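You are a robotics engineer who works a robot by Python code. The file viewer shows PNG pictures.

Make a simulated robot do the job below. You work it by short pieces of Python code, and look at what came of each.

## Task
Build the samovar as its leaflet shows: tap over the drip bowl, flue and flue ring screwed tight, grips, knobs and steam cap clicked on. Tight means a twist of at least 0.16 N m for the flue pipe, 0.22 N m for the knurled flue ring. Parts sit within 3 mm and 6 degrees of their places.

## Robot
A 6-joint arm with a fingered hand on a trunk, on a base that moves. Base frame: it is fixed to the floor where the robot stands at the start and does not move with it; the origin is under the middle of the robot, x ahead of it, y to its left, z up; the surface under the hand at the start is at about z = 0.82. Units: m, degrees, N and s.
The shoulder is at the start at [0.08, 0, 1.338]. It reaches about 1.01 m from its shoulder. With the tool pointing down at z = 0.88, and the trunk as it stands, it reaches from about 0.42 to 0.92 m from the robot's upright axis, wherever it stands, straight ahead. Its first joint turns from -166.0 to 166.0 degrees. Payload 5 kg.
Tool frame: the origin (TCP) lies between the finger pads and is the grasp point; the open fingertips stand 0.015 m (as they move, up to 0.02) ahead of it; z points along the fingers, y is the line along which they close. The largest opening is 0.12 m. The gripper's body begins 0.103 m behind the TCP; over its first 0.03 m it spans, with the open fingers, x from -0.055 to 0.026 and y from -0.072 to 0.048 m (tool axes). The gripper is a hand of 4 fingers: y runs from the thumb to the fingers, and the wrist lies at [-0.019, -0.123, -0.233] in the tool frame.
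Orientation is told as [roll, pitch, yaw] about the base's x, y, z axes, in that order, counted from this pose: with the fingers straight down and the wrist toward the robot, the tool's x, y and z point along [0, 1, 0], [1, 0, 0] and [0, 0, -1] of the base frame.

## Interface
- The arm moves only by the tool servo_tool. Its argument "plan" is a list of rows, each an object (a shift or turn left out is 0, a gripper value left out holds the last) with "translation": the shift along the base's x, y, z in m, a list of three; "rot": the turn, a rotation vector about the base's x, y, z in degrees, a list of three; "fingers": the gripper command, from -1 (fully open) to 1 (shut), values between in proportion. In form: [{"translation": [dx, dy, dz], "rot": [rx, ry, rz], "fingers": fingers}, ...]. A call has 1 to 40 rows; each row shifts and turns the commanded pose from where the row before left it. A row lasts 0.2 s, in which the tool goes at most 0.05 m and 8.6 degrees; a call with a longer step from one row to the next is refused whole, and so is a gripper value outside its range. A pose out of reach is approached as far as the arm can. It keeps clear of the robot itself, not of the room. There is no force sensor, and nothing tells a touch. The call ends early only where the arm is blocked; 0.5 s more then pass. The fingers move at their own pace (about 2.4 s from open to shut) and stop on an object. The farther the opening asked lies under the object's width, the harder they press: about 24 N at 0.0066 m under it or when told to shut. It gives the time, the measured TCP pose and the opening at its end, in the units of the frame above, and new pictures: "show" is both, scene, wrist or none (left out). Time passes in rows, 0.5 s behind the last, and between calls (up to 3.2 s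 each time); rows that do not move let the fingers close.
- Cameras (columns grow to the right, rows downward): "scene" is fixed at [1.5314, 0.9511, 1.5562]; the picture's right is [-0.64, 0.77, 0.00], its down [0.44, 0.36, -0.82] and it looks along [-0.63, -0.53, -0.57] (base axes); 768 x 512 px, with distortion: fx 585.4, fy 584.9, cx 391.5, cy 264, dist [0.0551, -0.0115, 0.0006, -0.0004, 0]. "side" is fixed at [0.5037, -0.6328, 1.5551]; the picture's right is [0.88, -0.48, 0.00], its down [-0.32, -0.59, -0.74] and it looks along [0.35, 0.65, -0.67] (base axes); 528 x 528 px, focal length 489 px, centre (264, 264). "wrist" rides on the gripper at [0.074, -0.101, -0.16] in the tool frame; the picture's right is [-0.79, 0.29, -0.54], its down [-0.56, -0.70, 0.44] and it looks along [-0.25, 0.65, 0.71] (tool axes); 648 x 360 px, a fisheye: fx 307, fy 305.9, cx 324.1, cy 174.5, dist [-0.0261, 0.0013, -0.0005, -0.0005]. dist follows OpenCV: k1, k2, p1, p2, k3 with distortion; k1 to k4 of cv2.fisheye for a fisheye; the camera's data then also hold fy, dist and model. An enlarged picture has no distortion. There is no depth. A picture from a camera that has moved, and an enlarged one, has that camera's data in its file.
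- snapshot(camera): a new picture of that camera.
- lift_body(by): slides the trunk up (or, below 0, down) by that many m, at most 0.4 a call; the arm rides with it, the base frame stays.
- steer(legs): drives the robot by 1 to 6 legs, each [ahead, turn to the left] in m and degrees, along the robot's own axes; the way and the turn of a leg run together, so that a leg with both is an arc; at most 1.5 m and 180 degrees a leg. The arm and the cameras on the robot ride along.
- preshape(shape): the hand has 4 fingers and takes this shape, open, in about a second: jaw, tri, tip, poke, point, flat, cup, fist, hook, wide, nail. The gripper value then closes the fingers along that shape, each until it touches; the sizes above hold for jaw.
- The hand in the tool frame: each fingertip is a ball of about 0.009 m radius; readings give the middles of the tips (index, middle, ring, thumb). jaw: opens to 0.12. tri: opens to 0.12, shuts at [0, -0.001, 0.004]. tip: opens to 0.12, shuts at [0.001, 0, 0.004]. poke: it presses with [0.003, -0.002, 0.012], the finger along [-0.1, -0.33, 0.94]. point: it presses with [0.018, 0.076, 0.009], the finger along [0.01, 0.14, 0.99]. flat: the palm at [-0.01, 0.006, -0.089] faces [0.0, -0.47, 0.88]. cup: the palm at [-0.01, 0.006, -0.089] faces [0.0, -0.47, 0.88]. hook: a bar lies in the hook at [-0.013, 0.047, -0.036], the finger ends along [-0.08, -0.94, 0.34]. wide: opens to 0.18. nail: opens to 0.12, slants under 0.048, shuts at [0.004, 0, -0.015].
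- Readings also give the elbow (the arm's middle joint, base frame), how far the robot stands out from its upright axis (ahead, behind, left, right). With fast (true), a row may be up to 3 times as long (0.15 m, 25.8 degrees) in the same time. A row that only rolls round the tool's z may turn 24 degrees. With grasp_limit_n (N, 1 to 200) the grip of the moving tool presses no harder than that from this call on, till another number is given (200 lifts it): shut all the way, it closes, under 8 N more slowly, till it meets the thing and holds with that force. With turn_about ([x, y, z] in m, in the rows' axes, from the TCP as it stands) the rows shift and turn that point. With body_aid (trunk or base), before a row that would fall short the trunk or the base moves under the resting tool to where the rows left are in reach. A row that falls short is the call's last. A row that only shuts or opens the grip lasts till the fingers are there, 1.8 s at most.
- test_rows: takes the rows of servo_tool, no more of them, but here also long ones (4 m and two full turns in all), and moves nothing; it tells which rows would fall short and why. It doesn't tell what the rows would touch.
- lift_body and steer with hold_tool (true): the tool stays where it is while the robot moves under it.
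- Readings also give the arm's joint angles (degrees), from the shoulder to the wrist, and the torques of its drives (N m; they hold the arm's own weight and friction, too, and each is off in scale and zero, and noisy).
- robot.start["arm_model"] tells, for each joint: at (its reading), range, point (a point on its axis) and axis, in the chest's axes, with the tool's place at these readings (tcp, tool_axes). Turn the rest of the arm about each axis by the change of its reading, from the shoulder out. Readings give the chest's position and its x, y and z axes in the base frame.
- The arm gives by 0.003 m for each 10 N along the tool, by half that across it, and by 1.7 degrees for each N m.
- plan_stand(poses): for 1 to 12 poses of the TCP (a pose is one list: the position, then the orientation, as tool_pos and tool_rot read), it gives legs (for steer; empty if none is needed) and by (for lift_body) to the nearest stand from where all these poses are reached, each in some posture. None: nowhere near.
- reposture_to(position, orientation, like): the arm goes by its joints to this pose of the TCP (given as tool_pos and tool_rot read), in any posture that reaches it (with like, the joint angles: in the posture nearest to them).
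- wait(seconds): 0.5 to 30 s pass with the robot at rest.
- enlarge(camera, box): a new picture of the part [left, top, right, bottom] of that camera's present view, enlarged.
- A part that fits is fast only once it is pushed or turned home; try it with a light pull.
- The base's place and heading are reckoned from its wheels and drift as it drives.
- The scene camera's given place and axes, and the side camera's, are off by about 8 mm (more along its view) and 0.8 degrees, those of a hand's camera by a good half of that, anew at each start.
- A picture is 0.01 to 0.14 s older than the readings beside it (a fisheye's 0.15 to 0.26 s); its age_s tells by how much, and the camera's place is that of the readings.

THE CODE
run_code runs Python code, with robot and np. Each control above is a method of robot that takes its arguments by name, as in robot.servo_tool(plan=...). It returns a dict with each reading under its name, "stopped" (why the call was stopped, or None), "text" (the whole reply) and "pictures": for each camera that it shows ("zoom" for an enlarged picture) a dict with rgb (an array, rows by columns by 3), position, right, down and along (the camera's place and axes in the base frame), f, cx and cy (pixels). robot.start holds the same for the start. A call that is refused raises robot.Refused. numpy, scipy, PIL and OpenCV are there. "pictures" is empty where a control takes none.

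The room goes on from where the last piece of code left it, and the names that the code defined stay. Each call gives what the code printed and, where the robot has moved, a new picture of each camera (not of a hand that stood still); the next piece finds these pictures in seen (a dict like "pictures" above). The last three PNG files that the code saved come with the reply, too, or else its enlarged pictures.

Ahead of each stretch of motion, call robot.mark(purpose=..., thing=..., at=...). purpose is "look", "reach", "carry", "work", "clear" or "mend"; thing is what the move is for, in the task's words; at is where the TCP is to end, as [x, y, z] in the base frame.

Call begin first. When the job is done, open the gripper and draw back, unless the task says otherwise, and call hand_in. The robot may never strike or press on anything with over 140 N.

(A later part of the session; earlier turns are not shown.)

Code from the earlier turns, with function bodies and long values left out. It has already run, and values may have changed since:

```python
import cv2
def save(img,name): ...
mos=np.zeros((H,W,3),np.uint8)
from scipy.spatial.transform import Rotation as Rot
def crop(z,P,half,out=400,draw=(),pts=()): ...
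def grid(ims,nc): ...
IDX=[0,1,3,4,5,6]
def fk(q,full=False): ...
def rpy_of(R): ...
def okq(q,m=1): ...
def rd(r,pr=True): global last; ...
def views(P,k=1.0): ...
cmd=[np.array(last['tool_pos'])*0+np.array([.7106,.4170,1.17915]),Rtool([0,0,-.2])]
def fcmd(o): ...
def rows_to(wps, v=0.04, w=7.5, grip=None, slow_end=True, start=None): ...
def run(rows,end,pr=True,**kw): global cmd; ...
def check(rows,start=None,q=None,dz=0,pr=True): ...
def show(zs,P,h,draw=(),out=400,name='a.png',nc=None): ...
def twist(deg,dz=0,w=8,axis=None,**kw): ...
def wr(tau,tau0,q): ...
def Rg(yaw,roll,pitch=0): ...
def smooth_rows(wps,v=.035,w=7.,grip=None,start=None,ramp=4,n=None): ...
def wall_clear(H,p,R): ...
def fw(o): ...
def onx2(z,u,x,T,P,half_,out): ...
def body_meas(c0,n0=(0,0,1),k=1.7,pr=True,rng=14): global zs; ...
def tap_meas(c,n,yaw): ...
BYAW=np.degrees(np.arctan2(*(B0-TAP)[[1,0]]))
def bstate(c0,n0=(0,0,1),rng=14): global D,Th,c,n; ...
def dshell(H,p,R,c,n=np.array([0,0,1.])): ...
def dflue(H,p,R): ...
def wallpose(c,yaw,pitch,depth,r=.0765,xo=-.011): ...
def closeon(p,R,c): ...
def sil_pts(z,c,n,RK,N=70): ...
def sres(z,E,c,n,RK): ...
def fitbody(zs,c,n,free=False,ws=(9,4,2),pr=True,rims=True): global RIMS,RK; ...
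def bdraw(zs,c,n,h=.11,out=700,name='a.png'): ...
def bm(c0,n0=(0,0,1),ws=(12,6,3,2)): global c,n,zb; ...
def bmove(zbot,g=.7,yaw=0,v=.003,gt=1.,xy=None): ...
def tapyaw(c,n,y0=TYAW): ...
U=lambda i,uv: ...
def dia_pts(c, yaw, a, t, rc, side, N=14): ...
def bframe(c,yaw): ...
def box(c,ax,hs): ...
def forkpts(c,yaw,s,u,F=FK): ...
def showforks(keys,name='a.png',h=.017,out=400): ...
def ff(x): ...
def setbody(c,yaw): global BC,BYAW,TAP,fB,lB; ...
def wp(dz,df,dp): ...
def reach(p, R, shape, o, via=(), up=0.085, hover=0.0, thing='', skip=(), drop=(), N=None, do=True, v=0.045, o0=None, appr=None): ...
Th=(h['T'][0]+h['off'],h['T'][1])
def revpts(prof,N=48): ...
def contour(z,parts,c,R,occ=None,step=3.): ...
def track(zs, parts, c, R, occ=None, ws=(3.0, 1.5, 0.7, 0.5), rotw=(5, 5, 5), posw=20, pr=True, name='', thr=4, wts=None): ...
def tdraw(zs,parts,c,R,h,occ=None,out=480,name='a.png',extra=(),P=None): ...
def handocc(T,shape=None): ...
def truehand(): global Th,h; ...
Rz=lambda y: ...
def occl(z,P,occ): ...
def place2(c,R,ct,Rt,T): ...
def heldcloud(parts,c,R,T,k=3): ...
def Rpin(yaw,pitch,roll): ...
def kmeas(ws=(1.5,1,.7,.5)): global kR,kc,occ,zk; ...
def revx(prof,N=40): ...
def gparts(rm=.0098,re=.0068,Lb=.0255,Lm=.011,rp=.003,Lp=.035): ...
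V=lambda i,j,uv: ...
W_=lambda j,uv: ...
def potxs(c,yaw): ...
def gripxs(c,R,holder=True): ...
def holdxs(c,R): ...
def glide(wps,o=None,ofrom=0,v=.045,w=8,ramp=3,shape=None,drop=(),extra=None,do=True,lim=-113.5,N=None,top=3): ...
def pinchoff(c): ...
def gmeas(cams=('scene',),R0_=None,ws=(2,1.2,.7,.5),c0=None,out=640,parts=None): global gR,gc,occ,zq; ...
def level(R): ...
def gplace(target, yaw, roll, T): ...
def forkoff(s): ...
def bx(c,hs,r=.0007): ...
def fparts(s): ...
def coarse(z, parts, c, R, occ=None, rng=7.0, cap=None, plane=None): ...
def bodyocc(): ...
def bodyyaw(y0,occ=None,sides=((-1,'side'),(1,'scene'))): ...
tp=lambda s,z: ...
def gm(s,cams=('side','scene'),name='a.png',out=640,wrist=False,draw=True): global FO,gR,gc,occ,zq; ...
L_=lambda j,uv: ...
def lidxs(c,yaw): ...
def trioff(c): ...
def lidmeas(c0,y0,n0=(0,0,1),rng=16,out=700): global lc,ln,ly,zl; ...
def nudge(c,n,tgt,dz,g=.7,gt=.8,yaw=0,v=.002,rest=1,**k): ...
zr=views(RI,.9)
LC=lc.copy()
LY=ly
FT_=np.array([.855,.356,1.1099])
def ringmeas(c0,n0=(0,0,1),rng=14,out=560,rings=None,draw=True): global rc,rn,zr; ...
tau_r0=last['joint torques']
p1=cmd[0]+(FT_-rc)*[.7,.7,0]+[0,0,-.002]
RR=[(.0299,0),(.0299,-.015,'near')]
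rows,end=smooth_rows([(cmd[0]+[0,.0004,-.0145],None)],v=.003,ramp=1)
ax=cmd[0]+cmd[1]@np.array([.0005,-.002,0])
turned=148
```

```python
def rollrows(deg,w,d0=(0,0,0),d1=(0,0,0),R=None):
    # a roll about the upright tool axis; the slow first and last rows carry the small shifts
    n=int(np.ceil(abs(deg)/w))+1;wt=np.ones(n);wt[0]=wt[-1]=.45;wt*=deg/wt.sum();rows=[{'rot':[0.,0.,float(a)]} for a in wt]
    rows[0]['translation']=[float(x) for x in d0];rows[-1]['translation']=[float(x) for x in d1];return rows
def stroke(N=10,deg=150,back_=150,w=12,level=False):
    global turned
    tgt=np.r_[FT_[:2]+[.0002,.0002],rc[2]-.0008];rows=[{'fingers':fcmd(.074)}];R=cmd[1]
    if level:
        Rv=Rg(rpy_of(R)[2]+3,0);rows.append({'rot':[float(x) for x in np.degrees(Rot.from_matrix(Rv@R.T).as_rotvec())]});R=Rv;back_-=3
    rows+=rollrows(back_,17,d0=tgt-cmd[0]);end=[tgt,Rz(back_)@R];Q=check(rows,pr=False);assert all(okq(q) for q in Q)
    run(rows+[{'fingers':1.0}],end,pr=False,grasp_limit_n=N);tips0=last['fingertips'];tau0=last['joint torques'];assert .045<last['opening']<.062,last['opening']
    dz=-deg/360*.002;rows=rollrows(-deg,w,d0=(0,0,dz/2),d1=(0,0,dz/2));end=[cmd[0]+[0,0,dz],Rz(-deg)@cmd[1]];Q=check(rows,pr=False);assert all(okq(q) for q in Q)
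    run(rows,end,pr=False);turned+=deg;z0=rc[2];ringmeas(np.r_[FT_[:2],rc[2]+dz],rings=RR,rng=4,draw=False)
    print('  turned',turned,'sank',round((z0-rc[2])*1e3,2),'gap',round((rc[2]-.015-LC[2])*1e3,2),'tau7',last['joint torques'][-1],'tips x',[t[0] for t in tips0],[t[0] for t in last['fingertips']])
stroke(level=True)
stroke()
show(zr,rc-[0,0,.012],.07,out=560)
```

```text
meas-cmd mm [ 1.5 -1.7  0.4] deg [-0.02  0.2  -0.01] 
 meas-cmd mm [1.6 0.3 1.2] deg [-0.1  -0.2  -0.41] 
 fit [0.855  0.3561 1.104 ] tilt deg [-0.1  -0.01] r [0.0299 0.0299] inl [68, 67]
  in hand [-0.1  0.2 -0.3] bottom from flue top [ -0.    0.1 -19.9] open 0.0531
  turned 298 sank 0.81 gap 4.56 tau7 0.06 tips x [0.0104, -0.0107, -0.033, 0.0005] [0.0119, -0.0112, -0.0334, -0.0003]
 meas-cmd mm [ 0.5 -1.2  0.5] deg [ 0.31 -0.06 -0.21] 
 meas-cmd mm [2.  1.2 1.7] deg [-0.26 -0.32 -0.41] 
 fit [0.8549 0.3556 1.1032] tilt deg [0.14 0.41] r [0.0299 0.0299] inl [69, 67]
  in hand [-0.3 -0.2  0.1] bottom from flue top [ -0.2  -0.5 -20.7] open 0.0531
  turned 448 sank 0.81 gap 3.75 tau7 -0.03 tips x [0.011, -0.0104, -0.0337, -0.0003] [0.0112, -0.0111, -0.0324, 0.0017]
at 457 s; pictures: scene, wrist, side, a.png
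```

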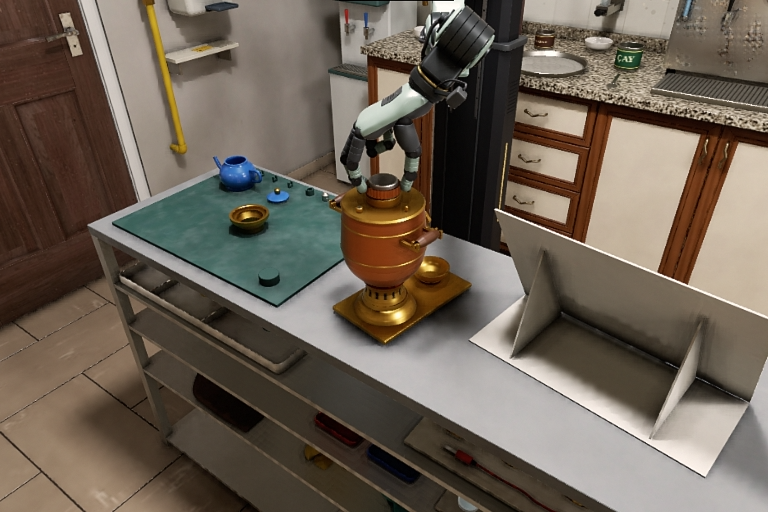

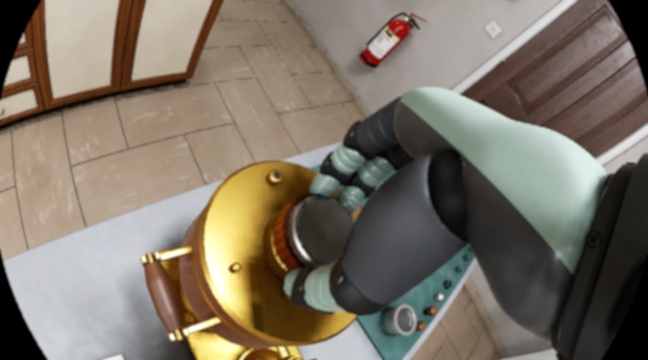

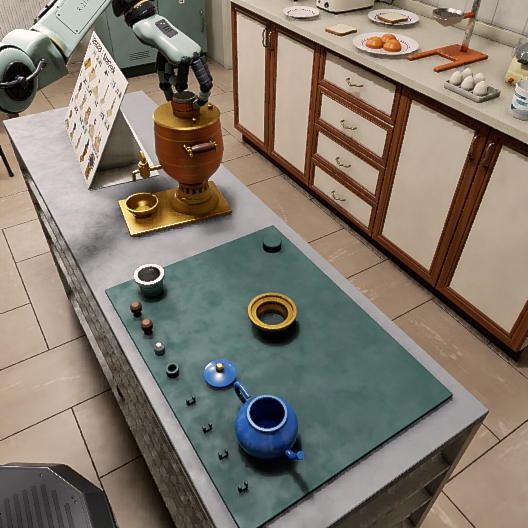

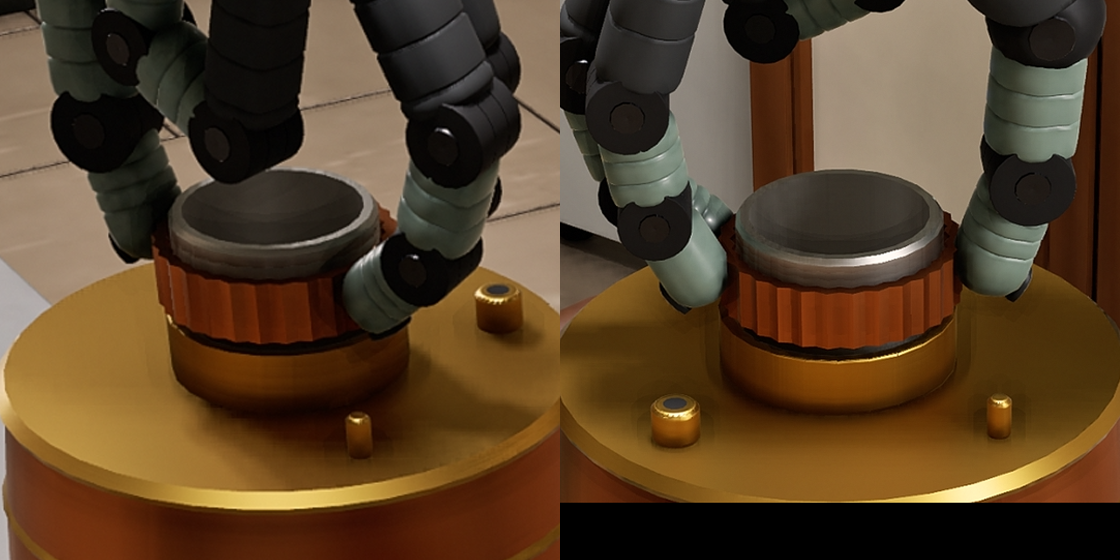

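```python
for k in range(3):
    z0=rc[2];stroke()
    if z0-rc[2]<.00055: break
lidmeas(LC,LY,rng=6,out=560)
```

```text
meas-cmd mm [ 1.1 -1.   0.3] deg [ 0.27  0.23 -0.21] 
 meas-cmd mm [ 2.7 -0.1  0. ] deg [-0.06 -0.42 -0.31] 
 fit [0.8549 0.356  1.1024] tilt deg [0.12 0.05] r [0.0299 0.0299] inl [70, 57]
  in hand [-0.2 -1.1 -0. ] bottom from flue top [ -0.1  -0.  -21.5] open 0.0522
  turned 598 sank 0.86 gap 2.9 tau7 -0.11 tips x [0.0112, -0.0121, -0.0328, -0.0001] [0.0123, -0.011, -0.033, -0.0001]
 meas-cmd mm [0.7 0.4 1.9] deg [ 0.1   0.01 -0.21] 
 meas-cmd mm [ 3.1 -1.8  2.8] deg [-0.24 -0.18 -0.51] 
 fit [0.8549 0.3561 1.1015] tilt deg [0.01 0.08] r [0.0299 0.0299] inl [62, 53]
  in hand [-0.1 -0.5  0.7] bottom from flue top [ -0.1   0.1 -22.4] open 0.0523
  turned 748 sank 0.84 gap 2.06 tau7 -0.02 tips x [0.0107, -0.011, -0.0331, 0.0001] [0.0121, -0.0114, -0.0336, -0.0002]
 meas-cmd mm [1.2 1.2 1.4] deg [-0.1  -0.01 -0.51] 
 meas-cmd mm [1.5 0.8 1.7] deg [-0.18 -0.26 -0.41] 
 fit [0.8551 0.3563 1.1007] tilt deg [-0.11 -0.14] r [0.0299 0.0299] inl [54, 47]
  in hand [ 0.1 -1.  -0.2] bottom from flue top [  0.1   0.4 -23.2] open 0.0529
  turned 898 sank 0.82 gap 1.24 tau7 0.02 tips x [0.0106, -0.0116, -0.0323, 0.0004] [0.0118, -0.0115, -0.0335, 0.0004]
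 fit [0.8558 0.3557 1.0846] tilt deg [-0.11  0.02] r [0.0299 0.0264 0.0718 0.0747] inl [215, 193]
  lid yaw -4.7 in hand [ 0.3 -0.1 16. ] bottom from flue top [  0.9  -0.3 -43.3] open 0.0529
at 482 s; pictures: scene, wrist, side, a.png
```

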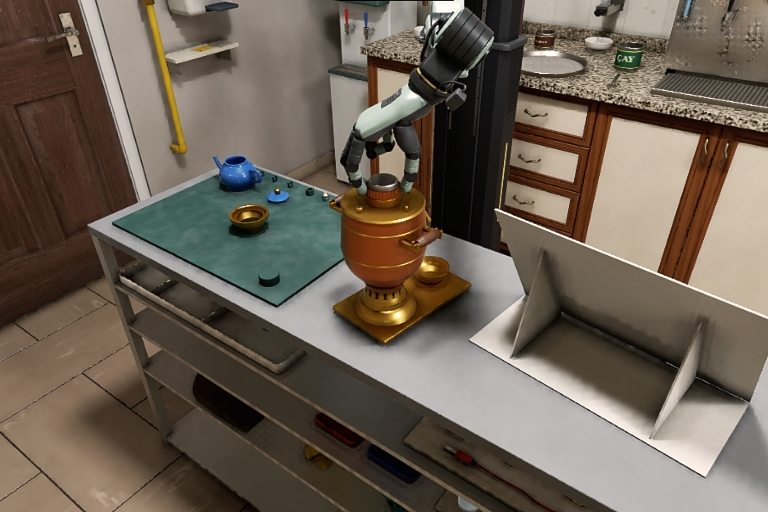

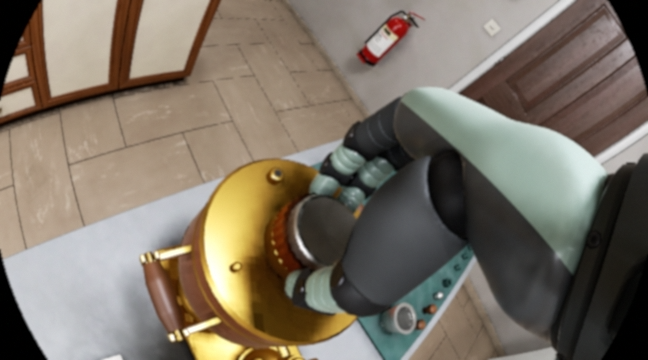

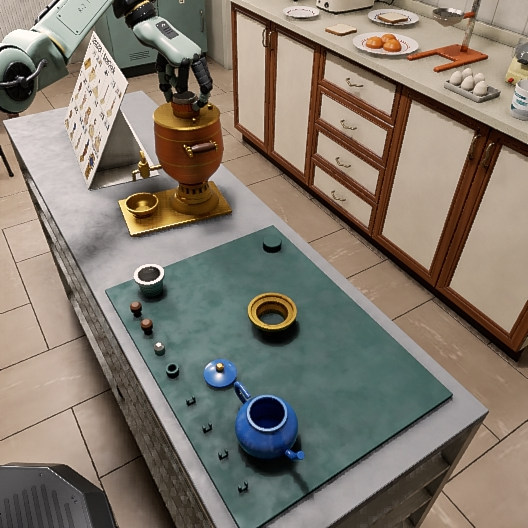

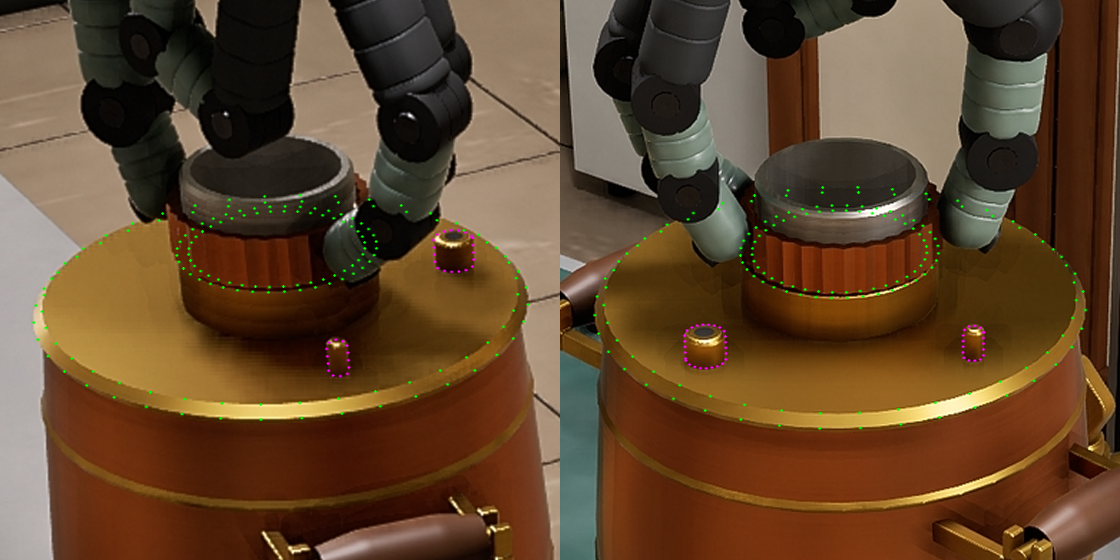

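```python
import inspect
robot.mark(purpose='work',thing='knurled flue ring',at=[float(x) for x in cmd[0]])
stroke(N=10,deg=150,back_=150,w=12)
print(last['joint torques'],last['opening'],last['tool_rot'])
```

```text
meas-cmd mm [ 0.6 -0.4  0.7] deg [-0.08 -0.21 -0.21] 
 meas-cmd mm [0.7 0.3 2.1] deg [-0.2  -0.4  -0.81] 
 fit [0.855  0.3561 1.0999] tilt deg [ 0.41 -0.5 ] r [0.0299 0.0299] inl [67, 50]
  in hand [-0.1 -1.1  0.7] bottom from flue top [ -0.1   0.3 -24. ] open 0.0521
  turned 1048 sank 0.86 gap 0.38 tau7 -0.09 tips x [0.0118, -0.011, -0.0333, -0.0002] [0.0124, -0.011, -0.0347, -0.0003]
[0.07, 39.65, 0.52, 8.21, -1.78, -0.27, -0.09] 0.0521 [0.2, -0.4, -53.8]
at 491 s; pictures: scene, wrist, side, 1033_zoom.png, 1034_zoom.png, 1035_zoom.png
```

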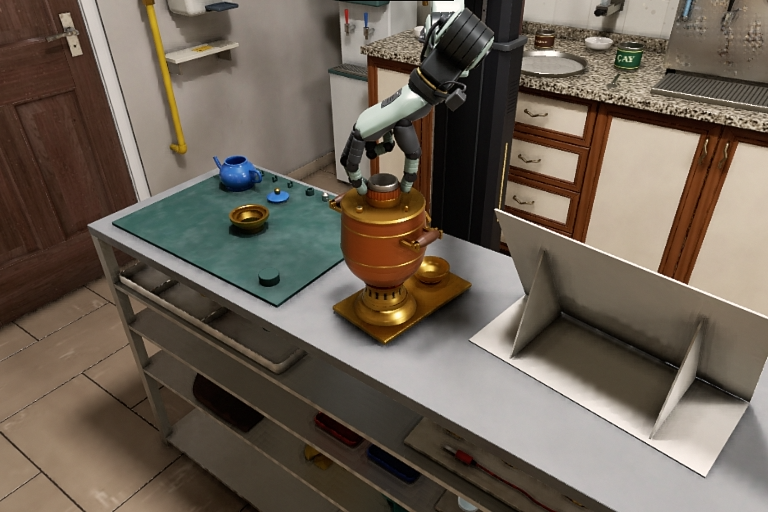

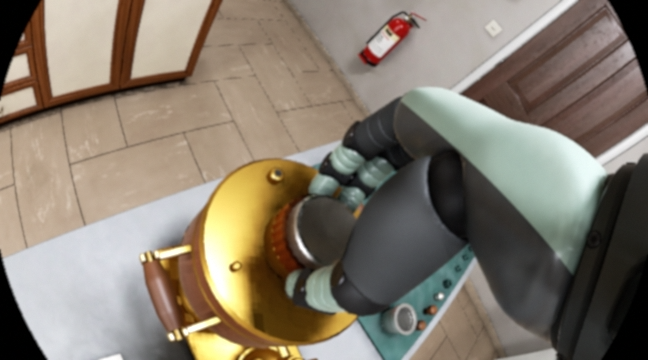

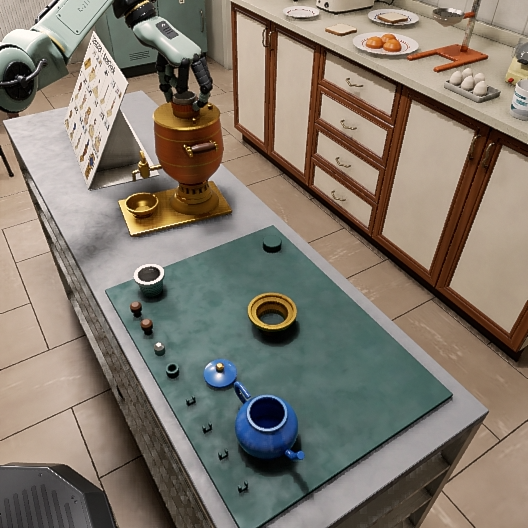

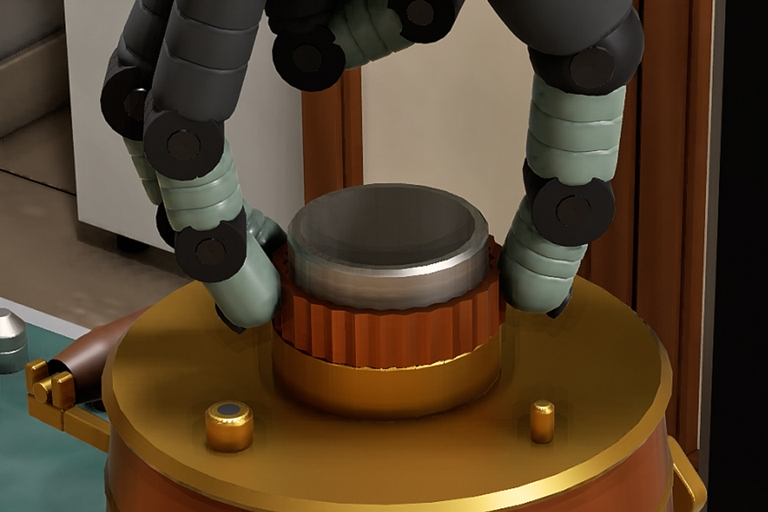

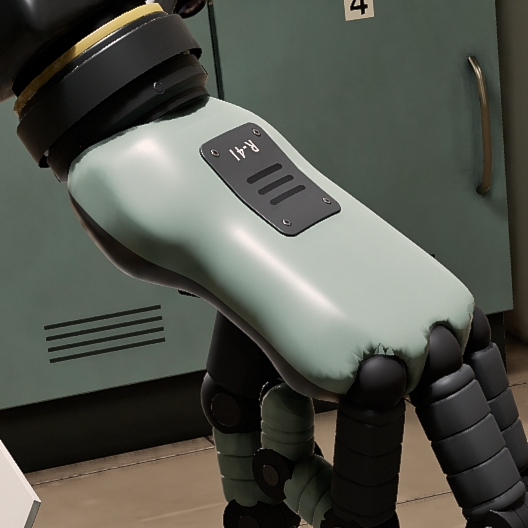

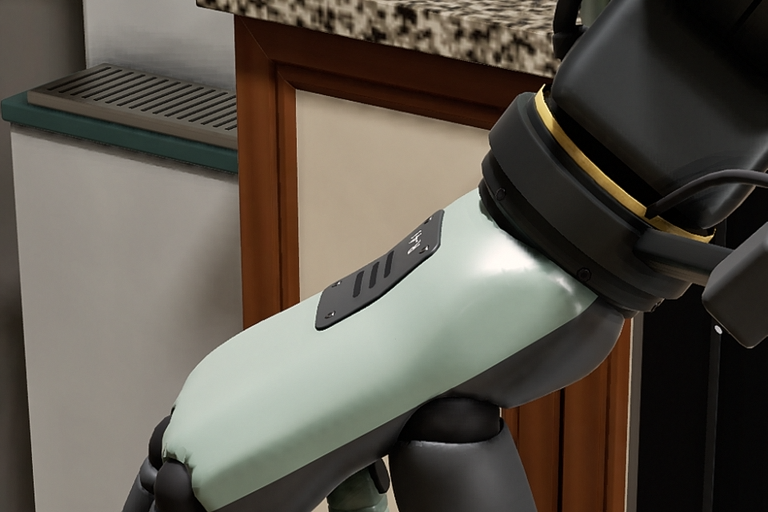

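```python
stroke(N=10,deg=70,back_=140,w=9)
print(last['joint torques'],last['opening'],last['tool_rot'])
lidmeas(LC,LY,rng=5)
```

```text
meas-cmd mm [ 2.6 -1.7  2.1] deg [ 0.11  0.09 -0.41] 
 meas-cmd mm [-0.1 -0.9  2. ] deg [ 0.12 -0.07 -0.41] 
 fit [0.8548 0.3561 1.0996] tilt deg [ 0.56 -0.27] r [0.0299 0.0299] inl [55, 42]
  in hand [-0.4 -0.   0.9] bottom from flue top [ -0.3   0.2 -24.3] open 0.0527
  turned 1118 sank 0.31 gap 0.07 tau7 0.08 tips x [0.0108, -0.0117, -0.0335, 0.0001] [0.0127, -0.0117, -0.0322, -0.0019]
[1.43, 36.26, 0.51, 8.34, -1.4, 0.73, 0.08] 0.0527 [0.1, -0.1, 16.6]
 fit [0.8557 0.3553 1.0844] tilt deg [-0.07  0.05] r [0.0299 0.0264 0.0718 0.0747] inl [178, 167]
  lid yaw -5.5 in hand [-1.5  0.6 16. ] bottom from flue top [  0.7  -0.7 -43.5] open 0.0527
at 499 s; pictures: scene, wrist, side, a.png
```

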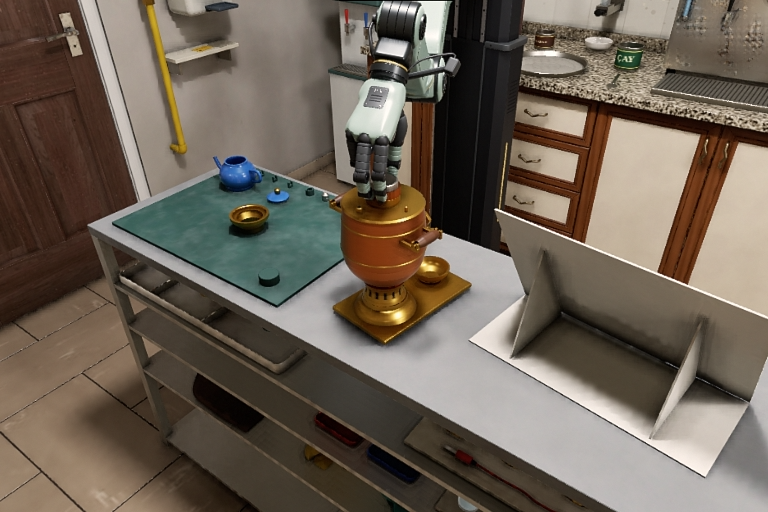

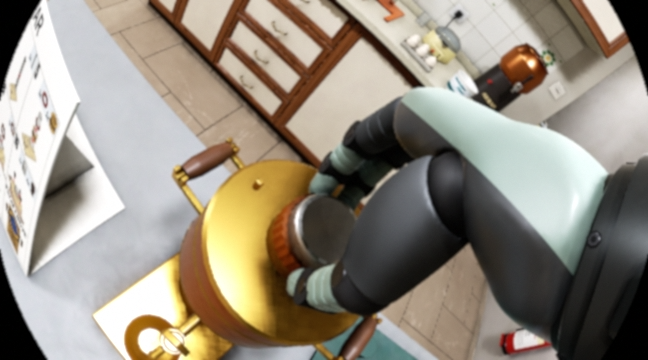

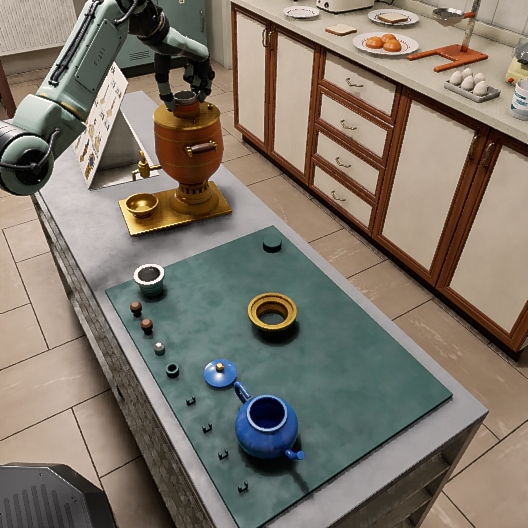

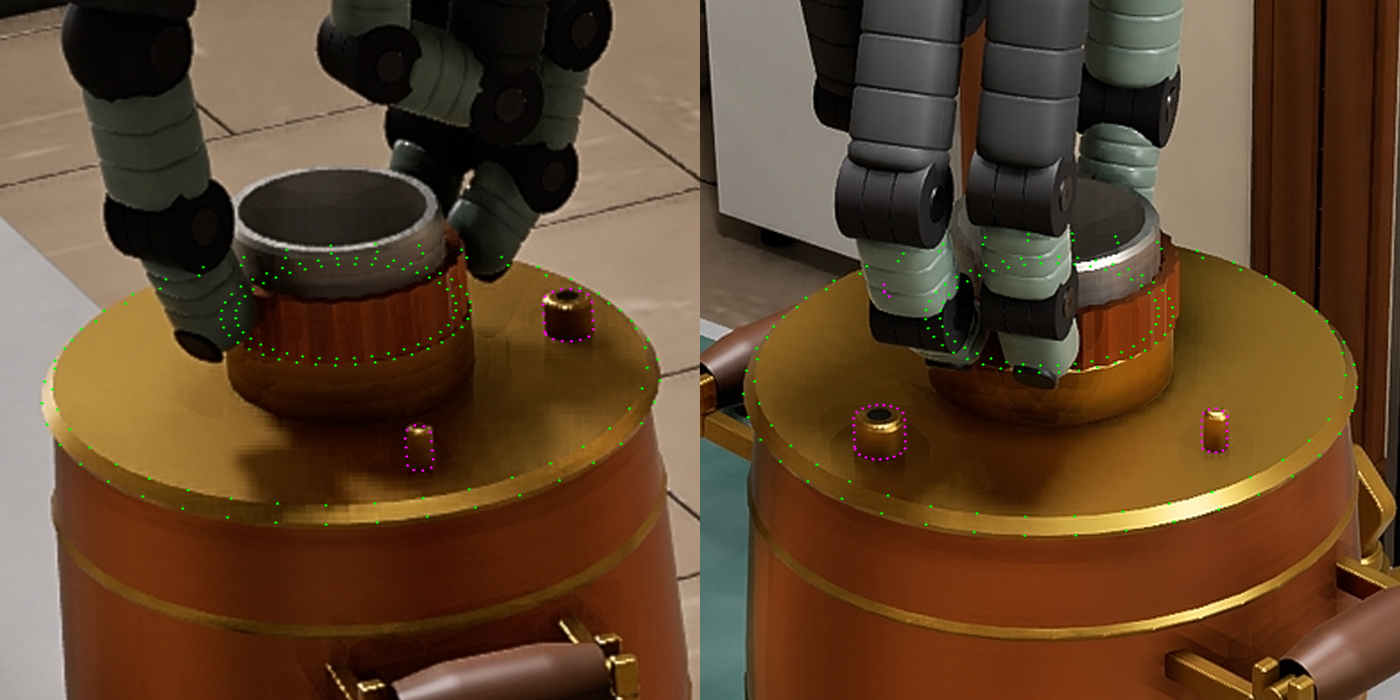

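```python
tauA=last['joint torques'];tipsA=last['fingertips']
def more(deg,N=None,w=7):
    global turned
    rows=rollrows(-deg,w);end=[cmd[0].copy(),Rz(-deg)@cmd[1]];Q=check(rows,pr=False);assert all(okq(q) for q in Q)
    kw={} if N is None else {'grasp_limit_n':N}
    run(rows,end,pr=False,**kw);turned+=deg
    print(turned,last['joint torques'],last['opening'],[t[0] for t in last['fingertips']],last['tool_rot'])
more(20)
ringmeas(np.r_[FT_[:2],rc[2]],rings=RR,rng=4,draw=False);print(rc[2]-.015-LC[2])
lidmeas(LC,LY,rng=5)
```

```text
meas-cmd mm [ 0.7 -0.8  0.6] deg [ 0.28 -0.32 -0.11] 
1138 [0.88, 35.13, 1.25, 6.56, -1.23, 0.2, 0.18] 0.0528 [0.0127, -0.0114, -0.0322, -0.0025] [0.3, -0.3, -3.1]
 fit [0.8552 0.3557 1.0995] tilt deg [-0.06  0.14] r [0.0299 0.0299] inl [68, 47]
  in hand [-0.3 -0.1  0.2] bottom from flue top [  0.3  -0.4 -24.4] open 0.0528
2.848334833105426e-05
 fit [0.8557 0.3554 1.0844] tilt deg [-0.08  0.04] r [0.0299 0.0264 0.0718 0.0747] inl [186, 165]
  lid yaw -5.5 in hand [-0.6  0.3 15.3] bottom from flue top [  0.7  -0.6 -43.5] open 0.0528
at 500 s; pictures: scene, wrist, side, a.png
```

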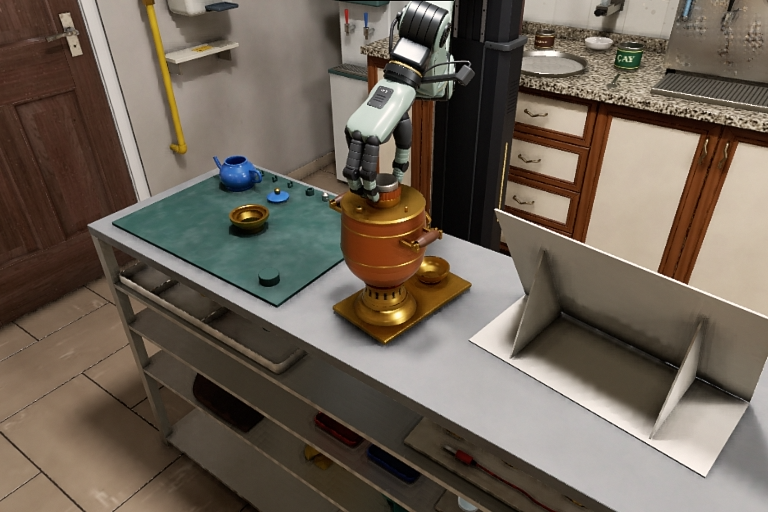

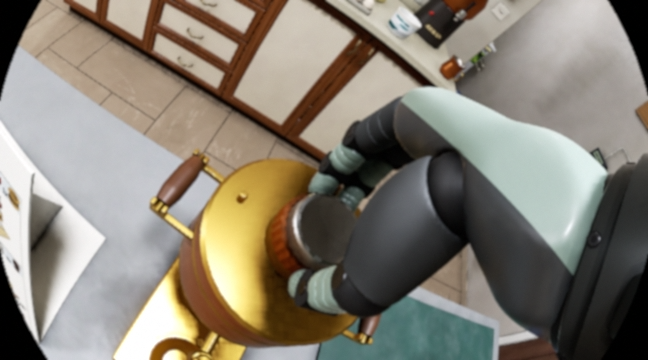

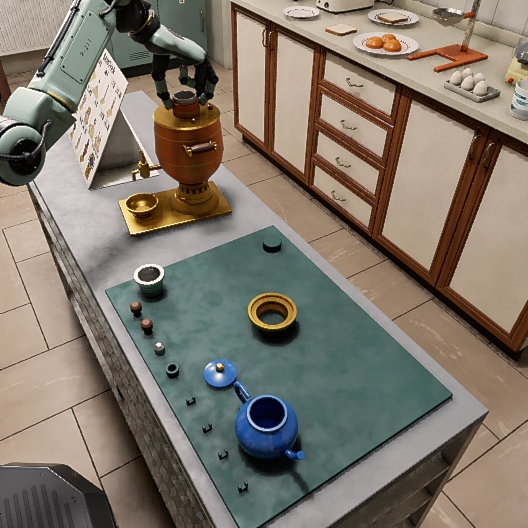

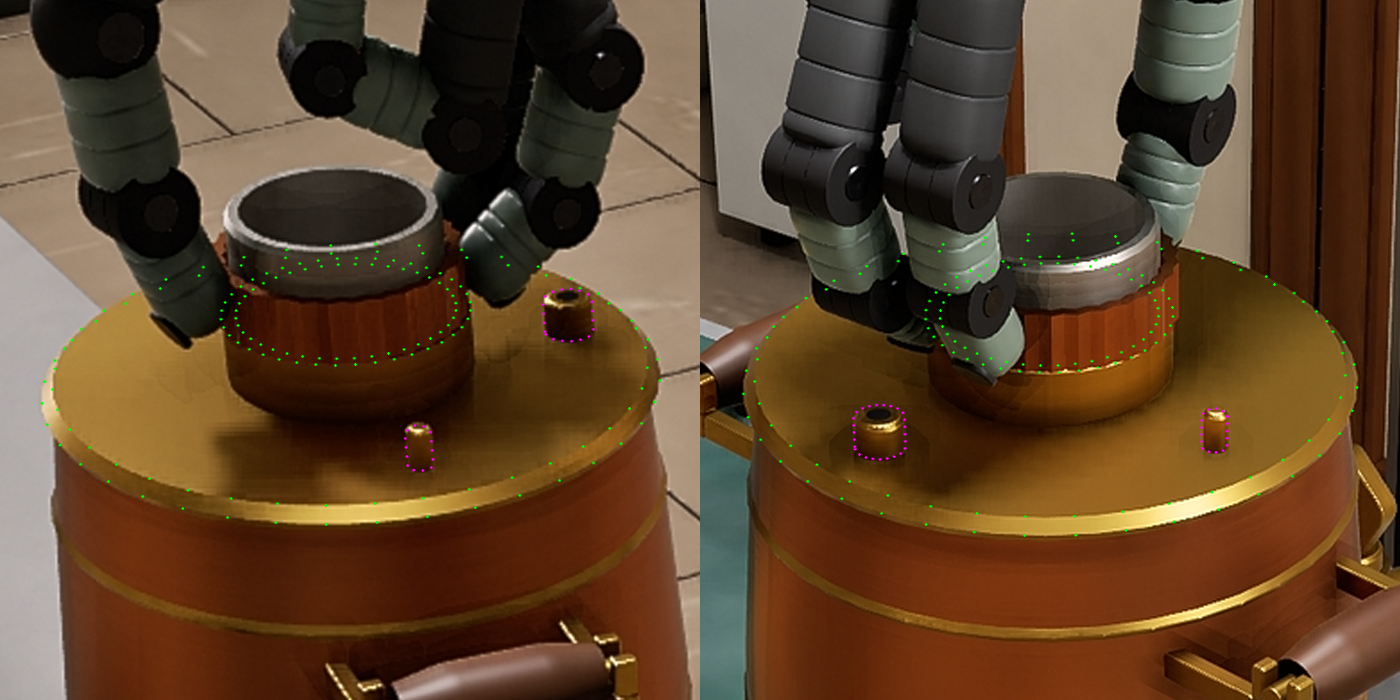

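```python
rows=[{'fingers':1.0}]+rollrows(-18,6);end=[cmd[0].copy(),Rz(-18)@cmd[1]];Q=check(rows,pr=False);assert all(okq(q) for q in Q)
run(rows,end,pr=False,grasp_limit_n=18);turned+=18
print(turned,last['joint torques'],last['opening'],[t[0] for t in last['fingertips']],last['tool_rot'])
ringmeas(np.r_[FT_[:2],rc[2]],rings=RR,rng=4,draw=False);print(rc[2]-.015-LC[2])
lidmeas(LC,LY,rng=5)
```

```text
meas-cmd mm [ 0.3 -0.7  0.9] deg [ 0.08 -0.35  0.49] 
1156 [2.21, 39.71, 0.93, 7.66, -2.27, 0.52, 0.47] 0.0512 [0.0127, -0.0119, -0.0322, -0.0019] [0.2, -0.3, -20.5]
 fit [0.8551 0.3557 1.0995] tilt deg [0.14 0.12] r [0.0299 0.0299] inl [59, 45]
  in hand [0.1 0.4 0.4] bottom from flue top [  0.1  -0.4 -24.4] open 0.0512
-1.3770068319596263e-05
 fit [0.8557 0.3554 1.0844] tilt deg [-0.1   0.02] r [0.0299 0.0264 0.0718 0.0747] inl [192, 169]
  lid yaw -5.4 in hand [ 0.   1.  15.5] bottom from flue top [  0.8  -0.6 -43.5] open 0.0512
at 501 s; pictures: scene, wrist, side, a.png
```

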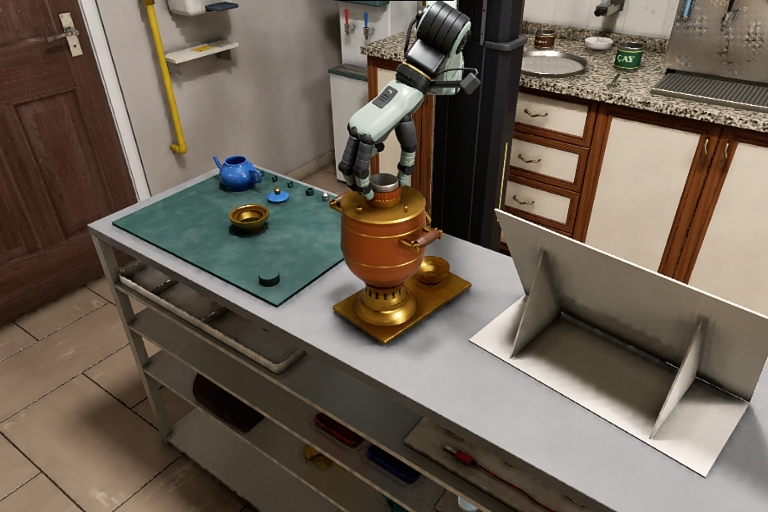

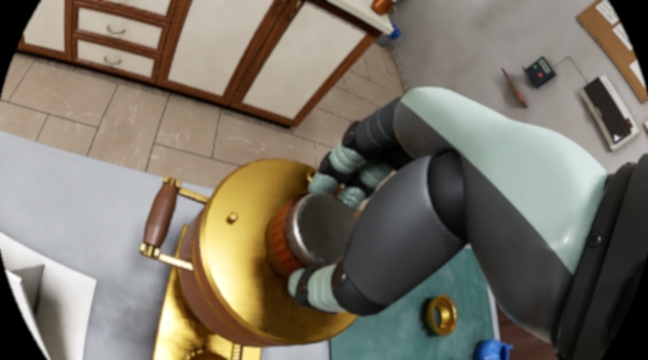

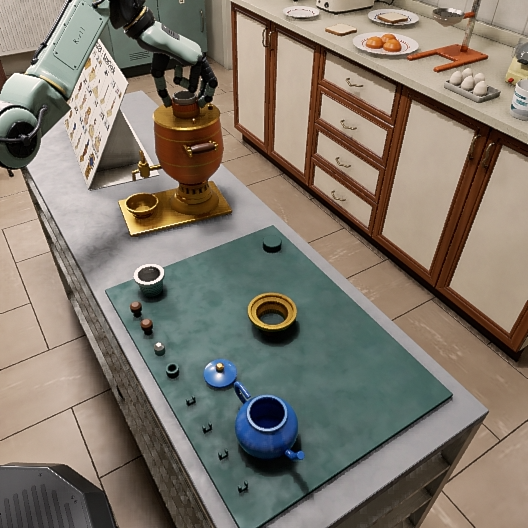

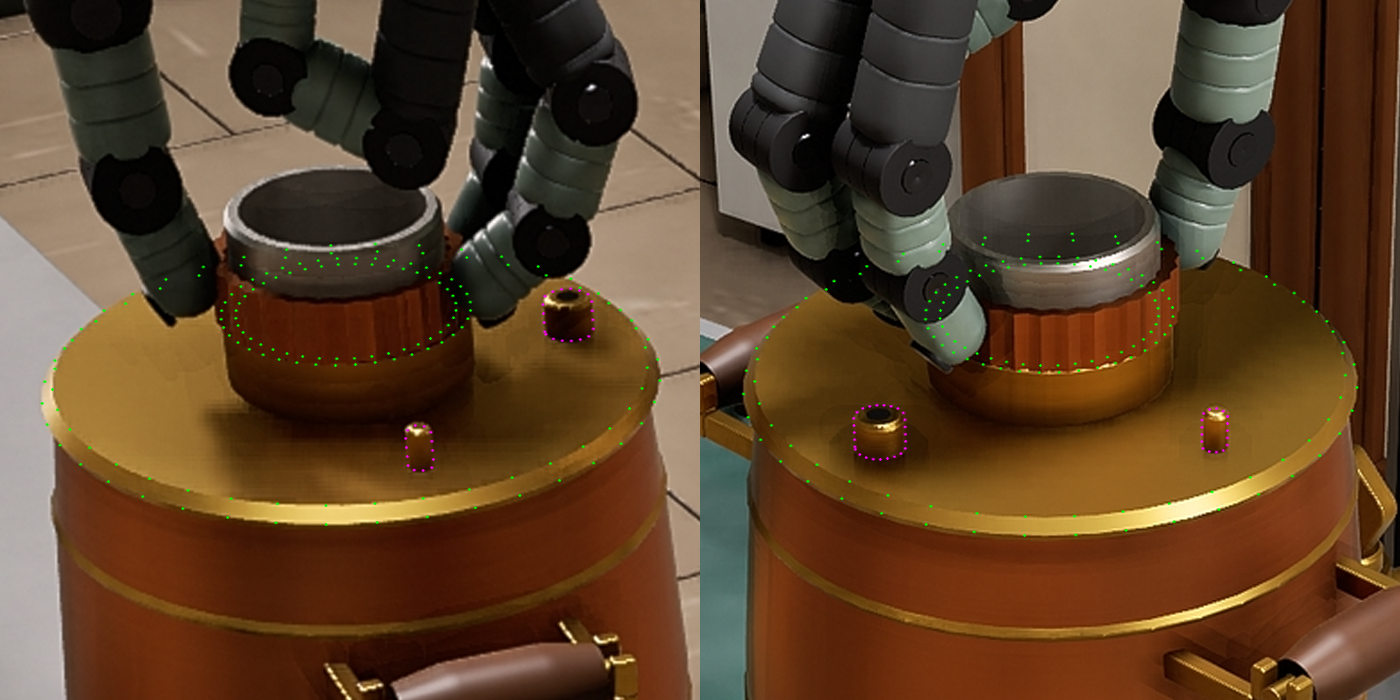

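```python
tauB=last['joint torques'];qB=last['joint angles']
more(7,w=5)
tauC=last['joint torques'];qC=last['joint angles']
p,Rr,ps,axs=fk(np.array(qC)[IDX] if False else qC,True)
print(np.round(np.cross(axs,p-ps),3),np.round(axs,2))
lidmeas(LC,LY,rng=5);bodyyaw(BYAW)
```

```text
meas-cmd mm [ 0.4 -0.6  0.9] deg [ 0.31 -0.05  0.79] 
1163 [1.43, 39.02, 1.25, 7.91, -2.23, 0.4, 0.79] 0.0508 [0.0127, -0.0119, -0.0322, -0.0019] [0.3, 0.1, -27.2]
[[ 0.358 -0.645 -0.   ]
 [ 0.245  0.184  0.73 ]
 [ 0.072  0.054  0.383]
 [-0.1    0.221 -0.087]
 [ 0.213  0.12   0.09 ]
 [ 0.033  0.03   0.012]] [[ 0.    0.   -1.  ]
 [ 0.6  -0.8  -0.  ]
 [ 0.6  -0.8  -0.  ]
 [ 0.68  0.51  0.52]
 [ 0.28 -0.84  0.47]
 [ 0.54 -0.27 -0.8 ]]
 fit [0.8557 0.3554 1.0844] tilt deg [-0.07 -0.01] r [0.0299 0.0264 0.0718 0.0747] inl [190, 177]
  lid yaw -5.0 in hand [ 0.2  1.3 15.5] bottom from flue top [  0.8  -0.6 -43.5] open 0.0508
 body yaw from forks [np.float64(-4.65), np.float64(-5.05)]
at 502 s; pictures: scene, wrist, side, a.png
```

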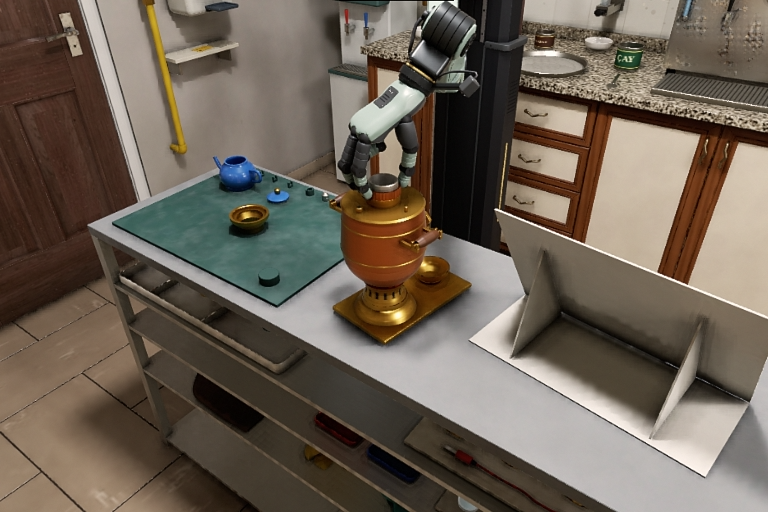

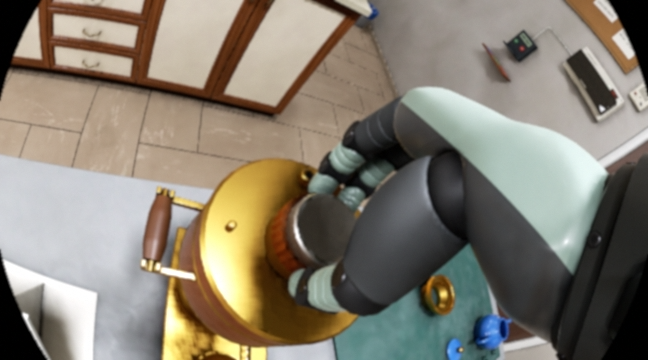

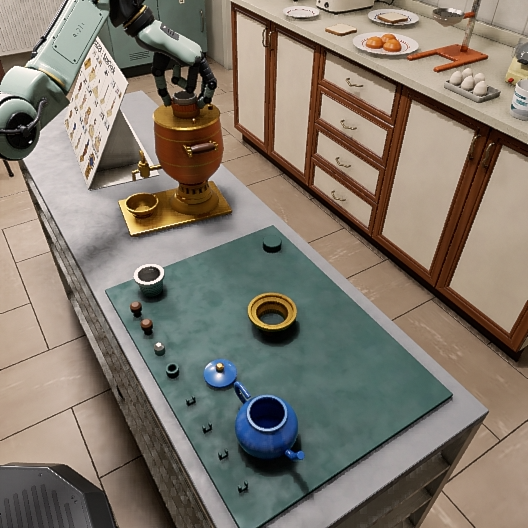

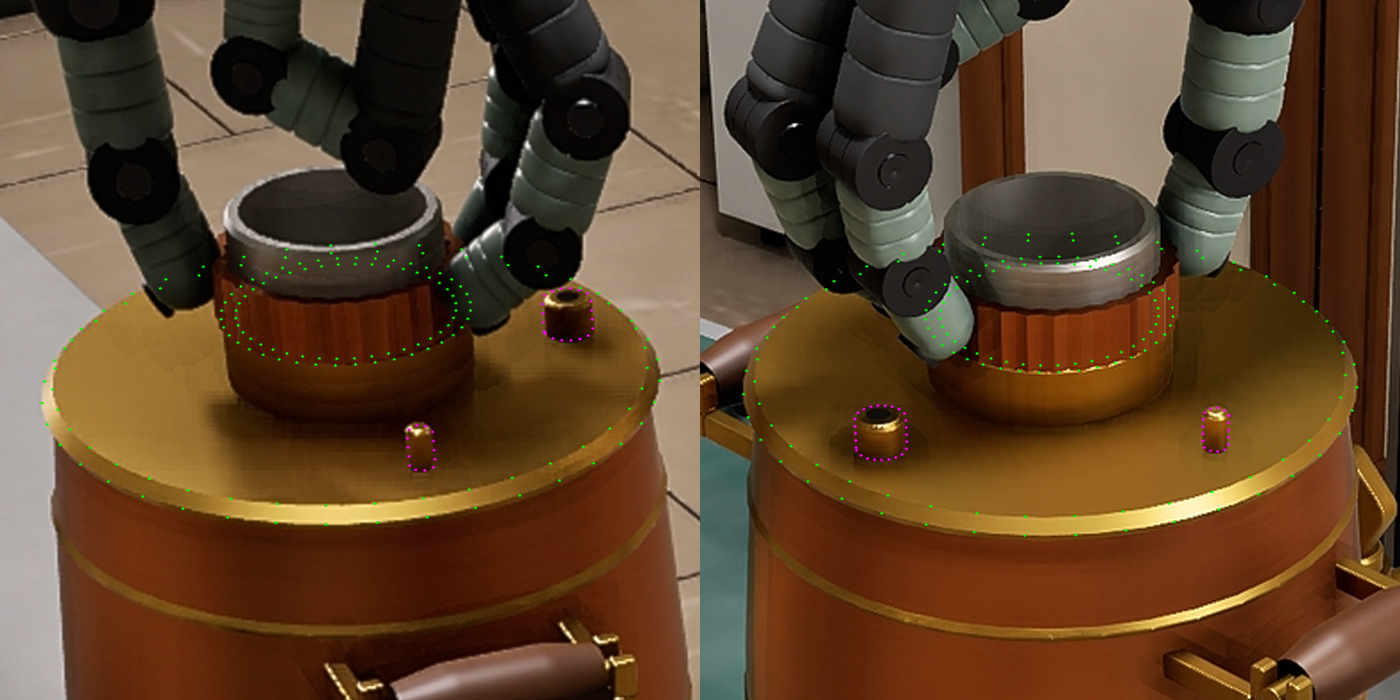

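```python
save(cv2.resize(mos,(1500,975),interpolation=cv2.INTER_AREA),'m.png')
zk=[views(np.array(p),.5) for p in [(0.6066,0.0552,.845),(0.6101,0.0027,.845),(0.6132,-0.0524,.842)]]
ims=[crop(z,np.array(p),.024,460) for zs,p in zip(zk,[(0.6066,0.0552,.845),(0.6101,0.0027,.845),(0.6132,-0.0524,.842)]) for z in zs]
save(grid([ims[i] for i in (0,2,4,1,3,5)],3),'a.png')
```

```text
at 502 s; pictures: m.png, a.png
```

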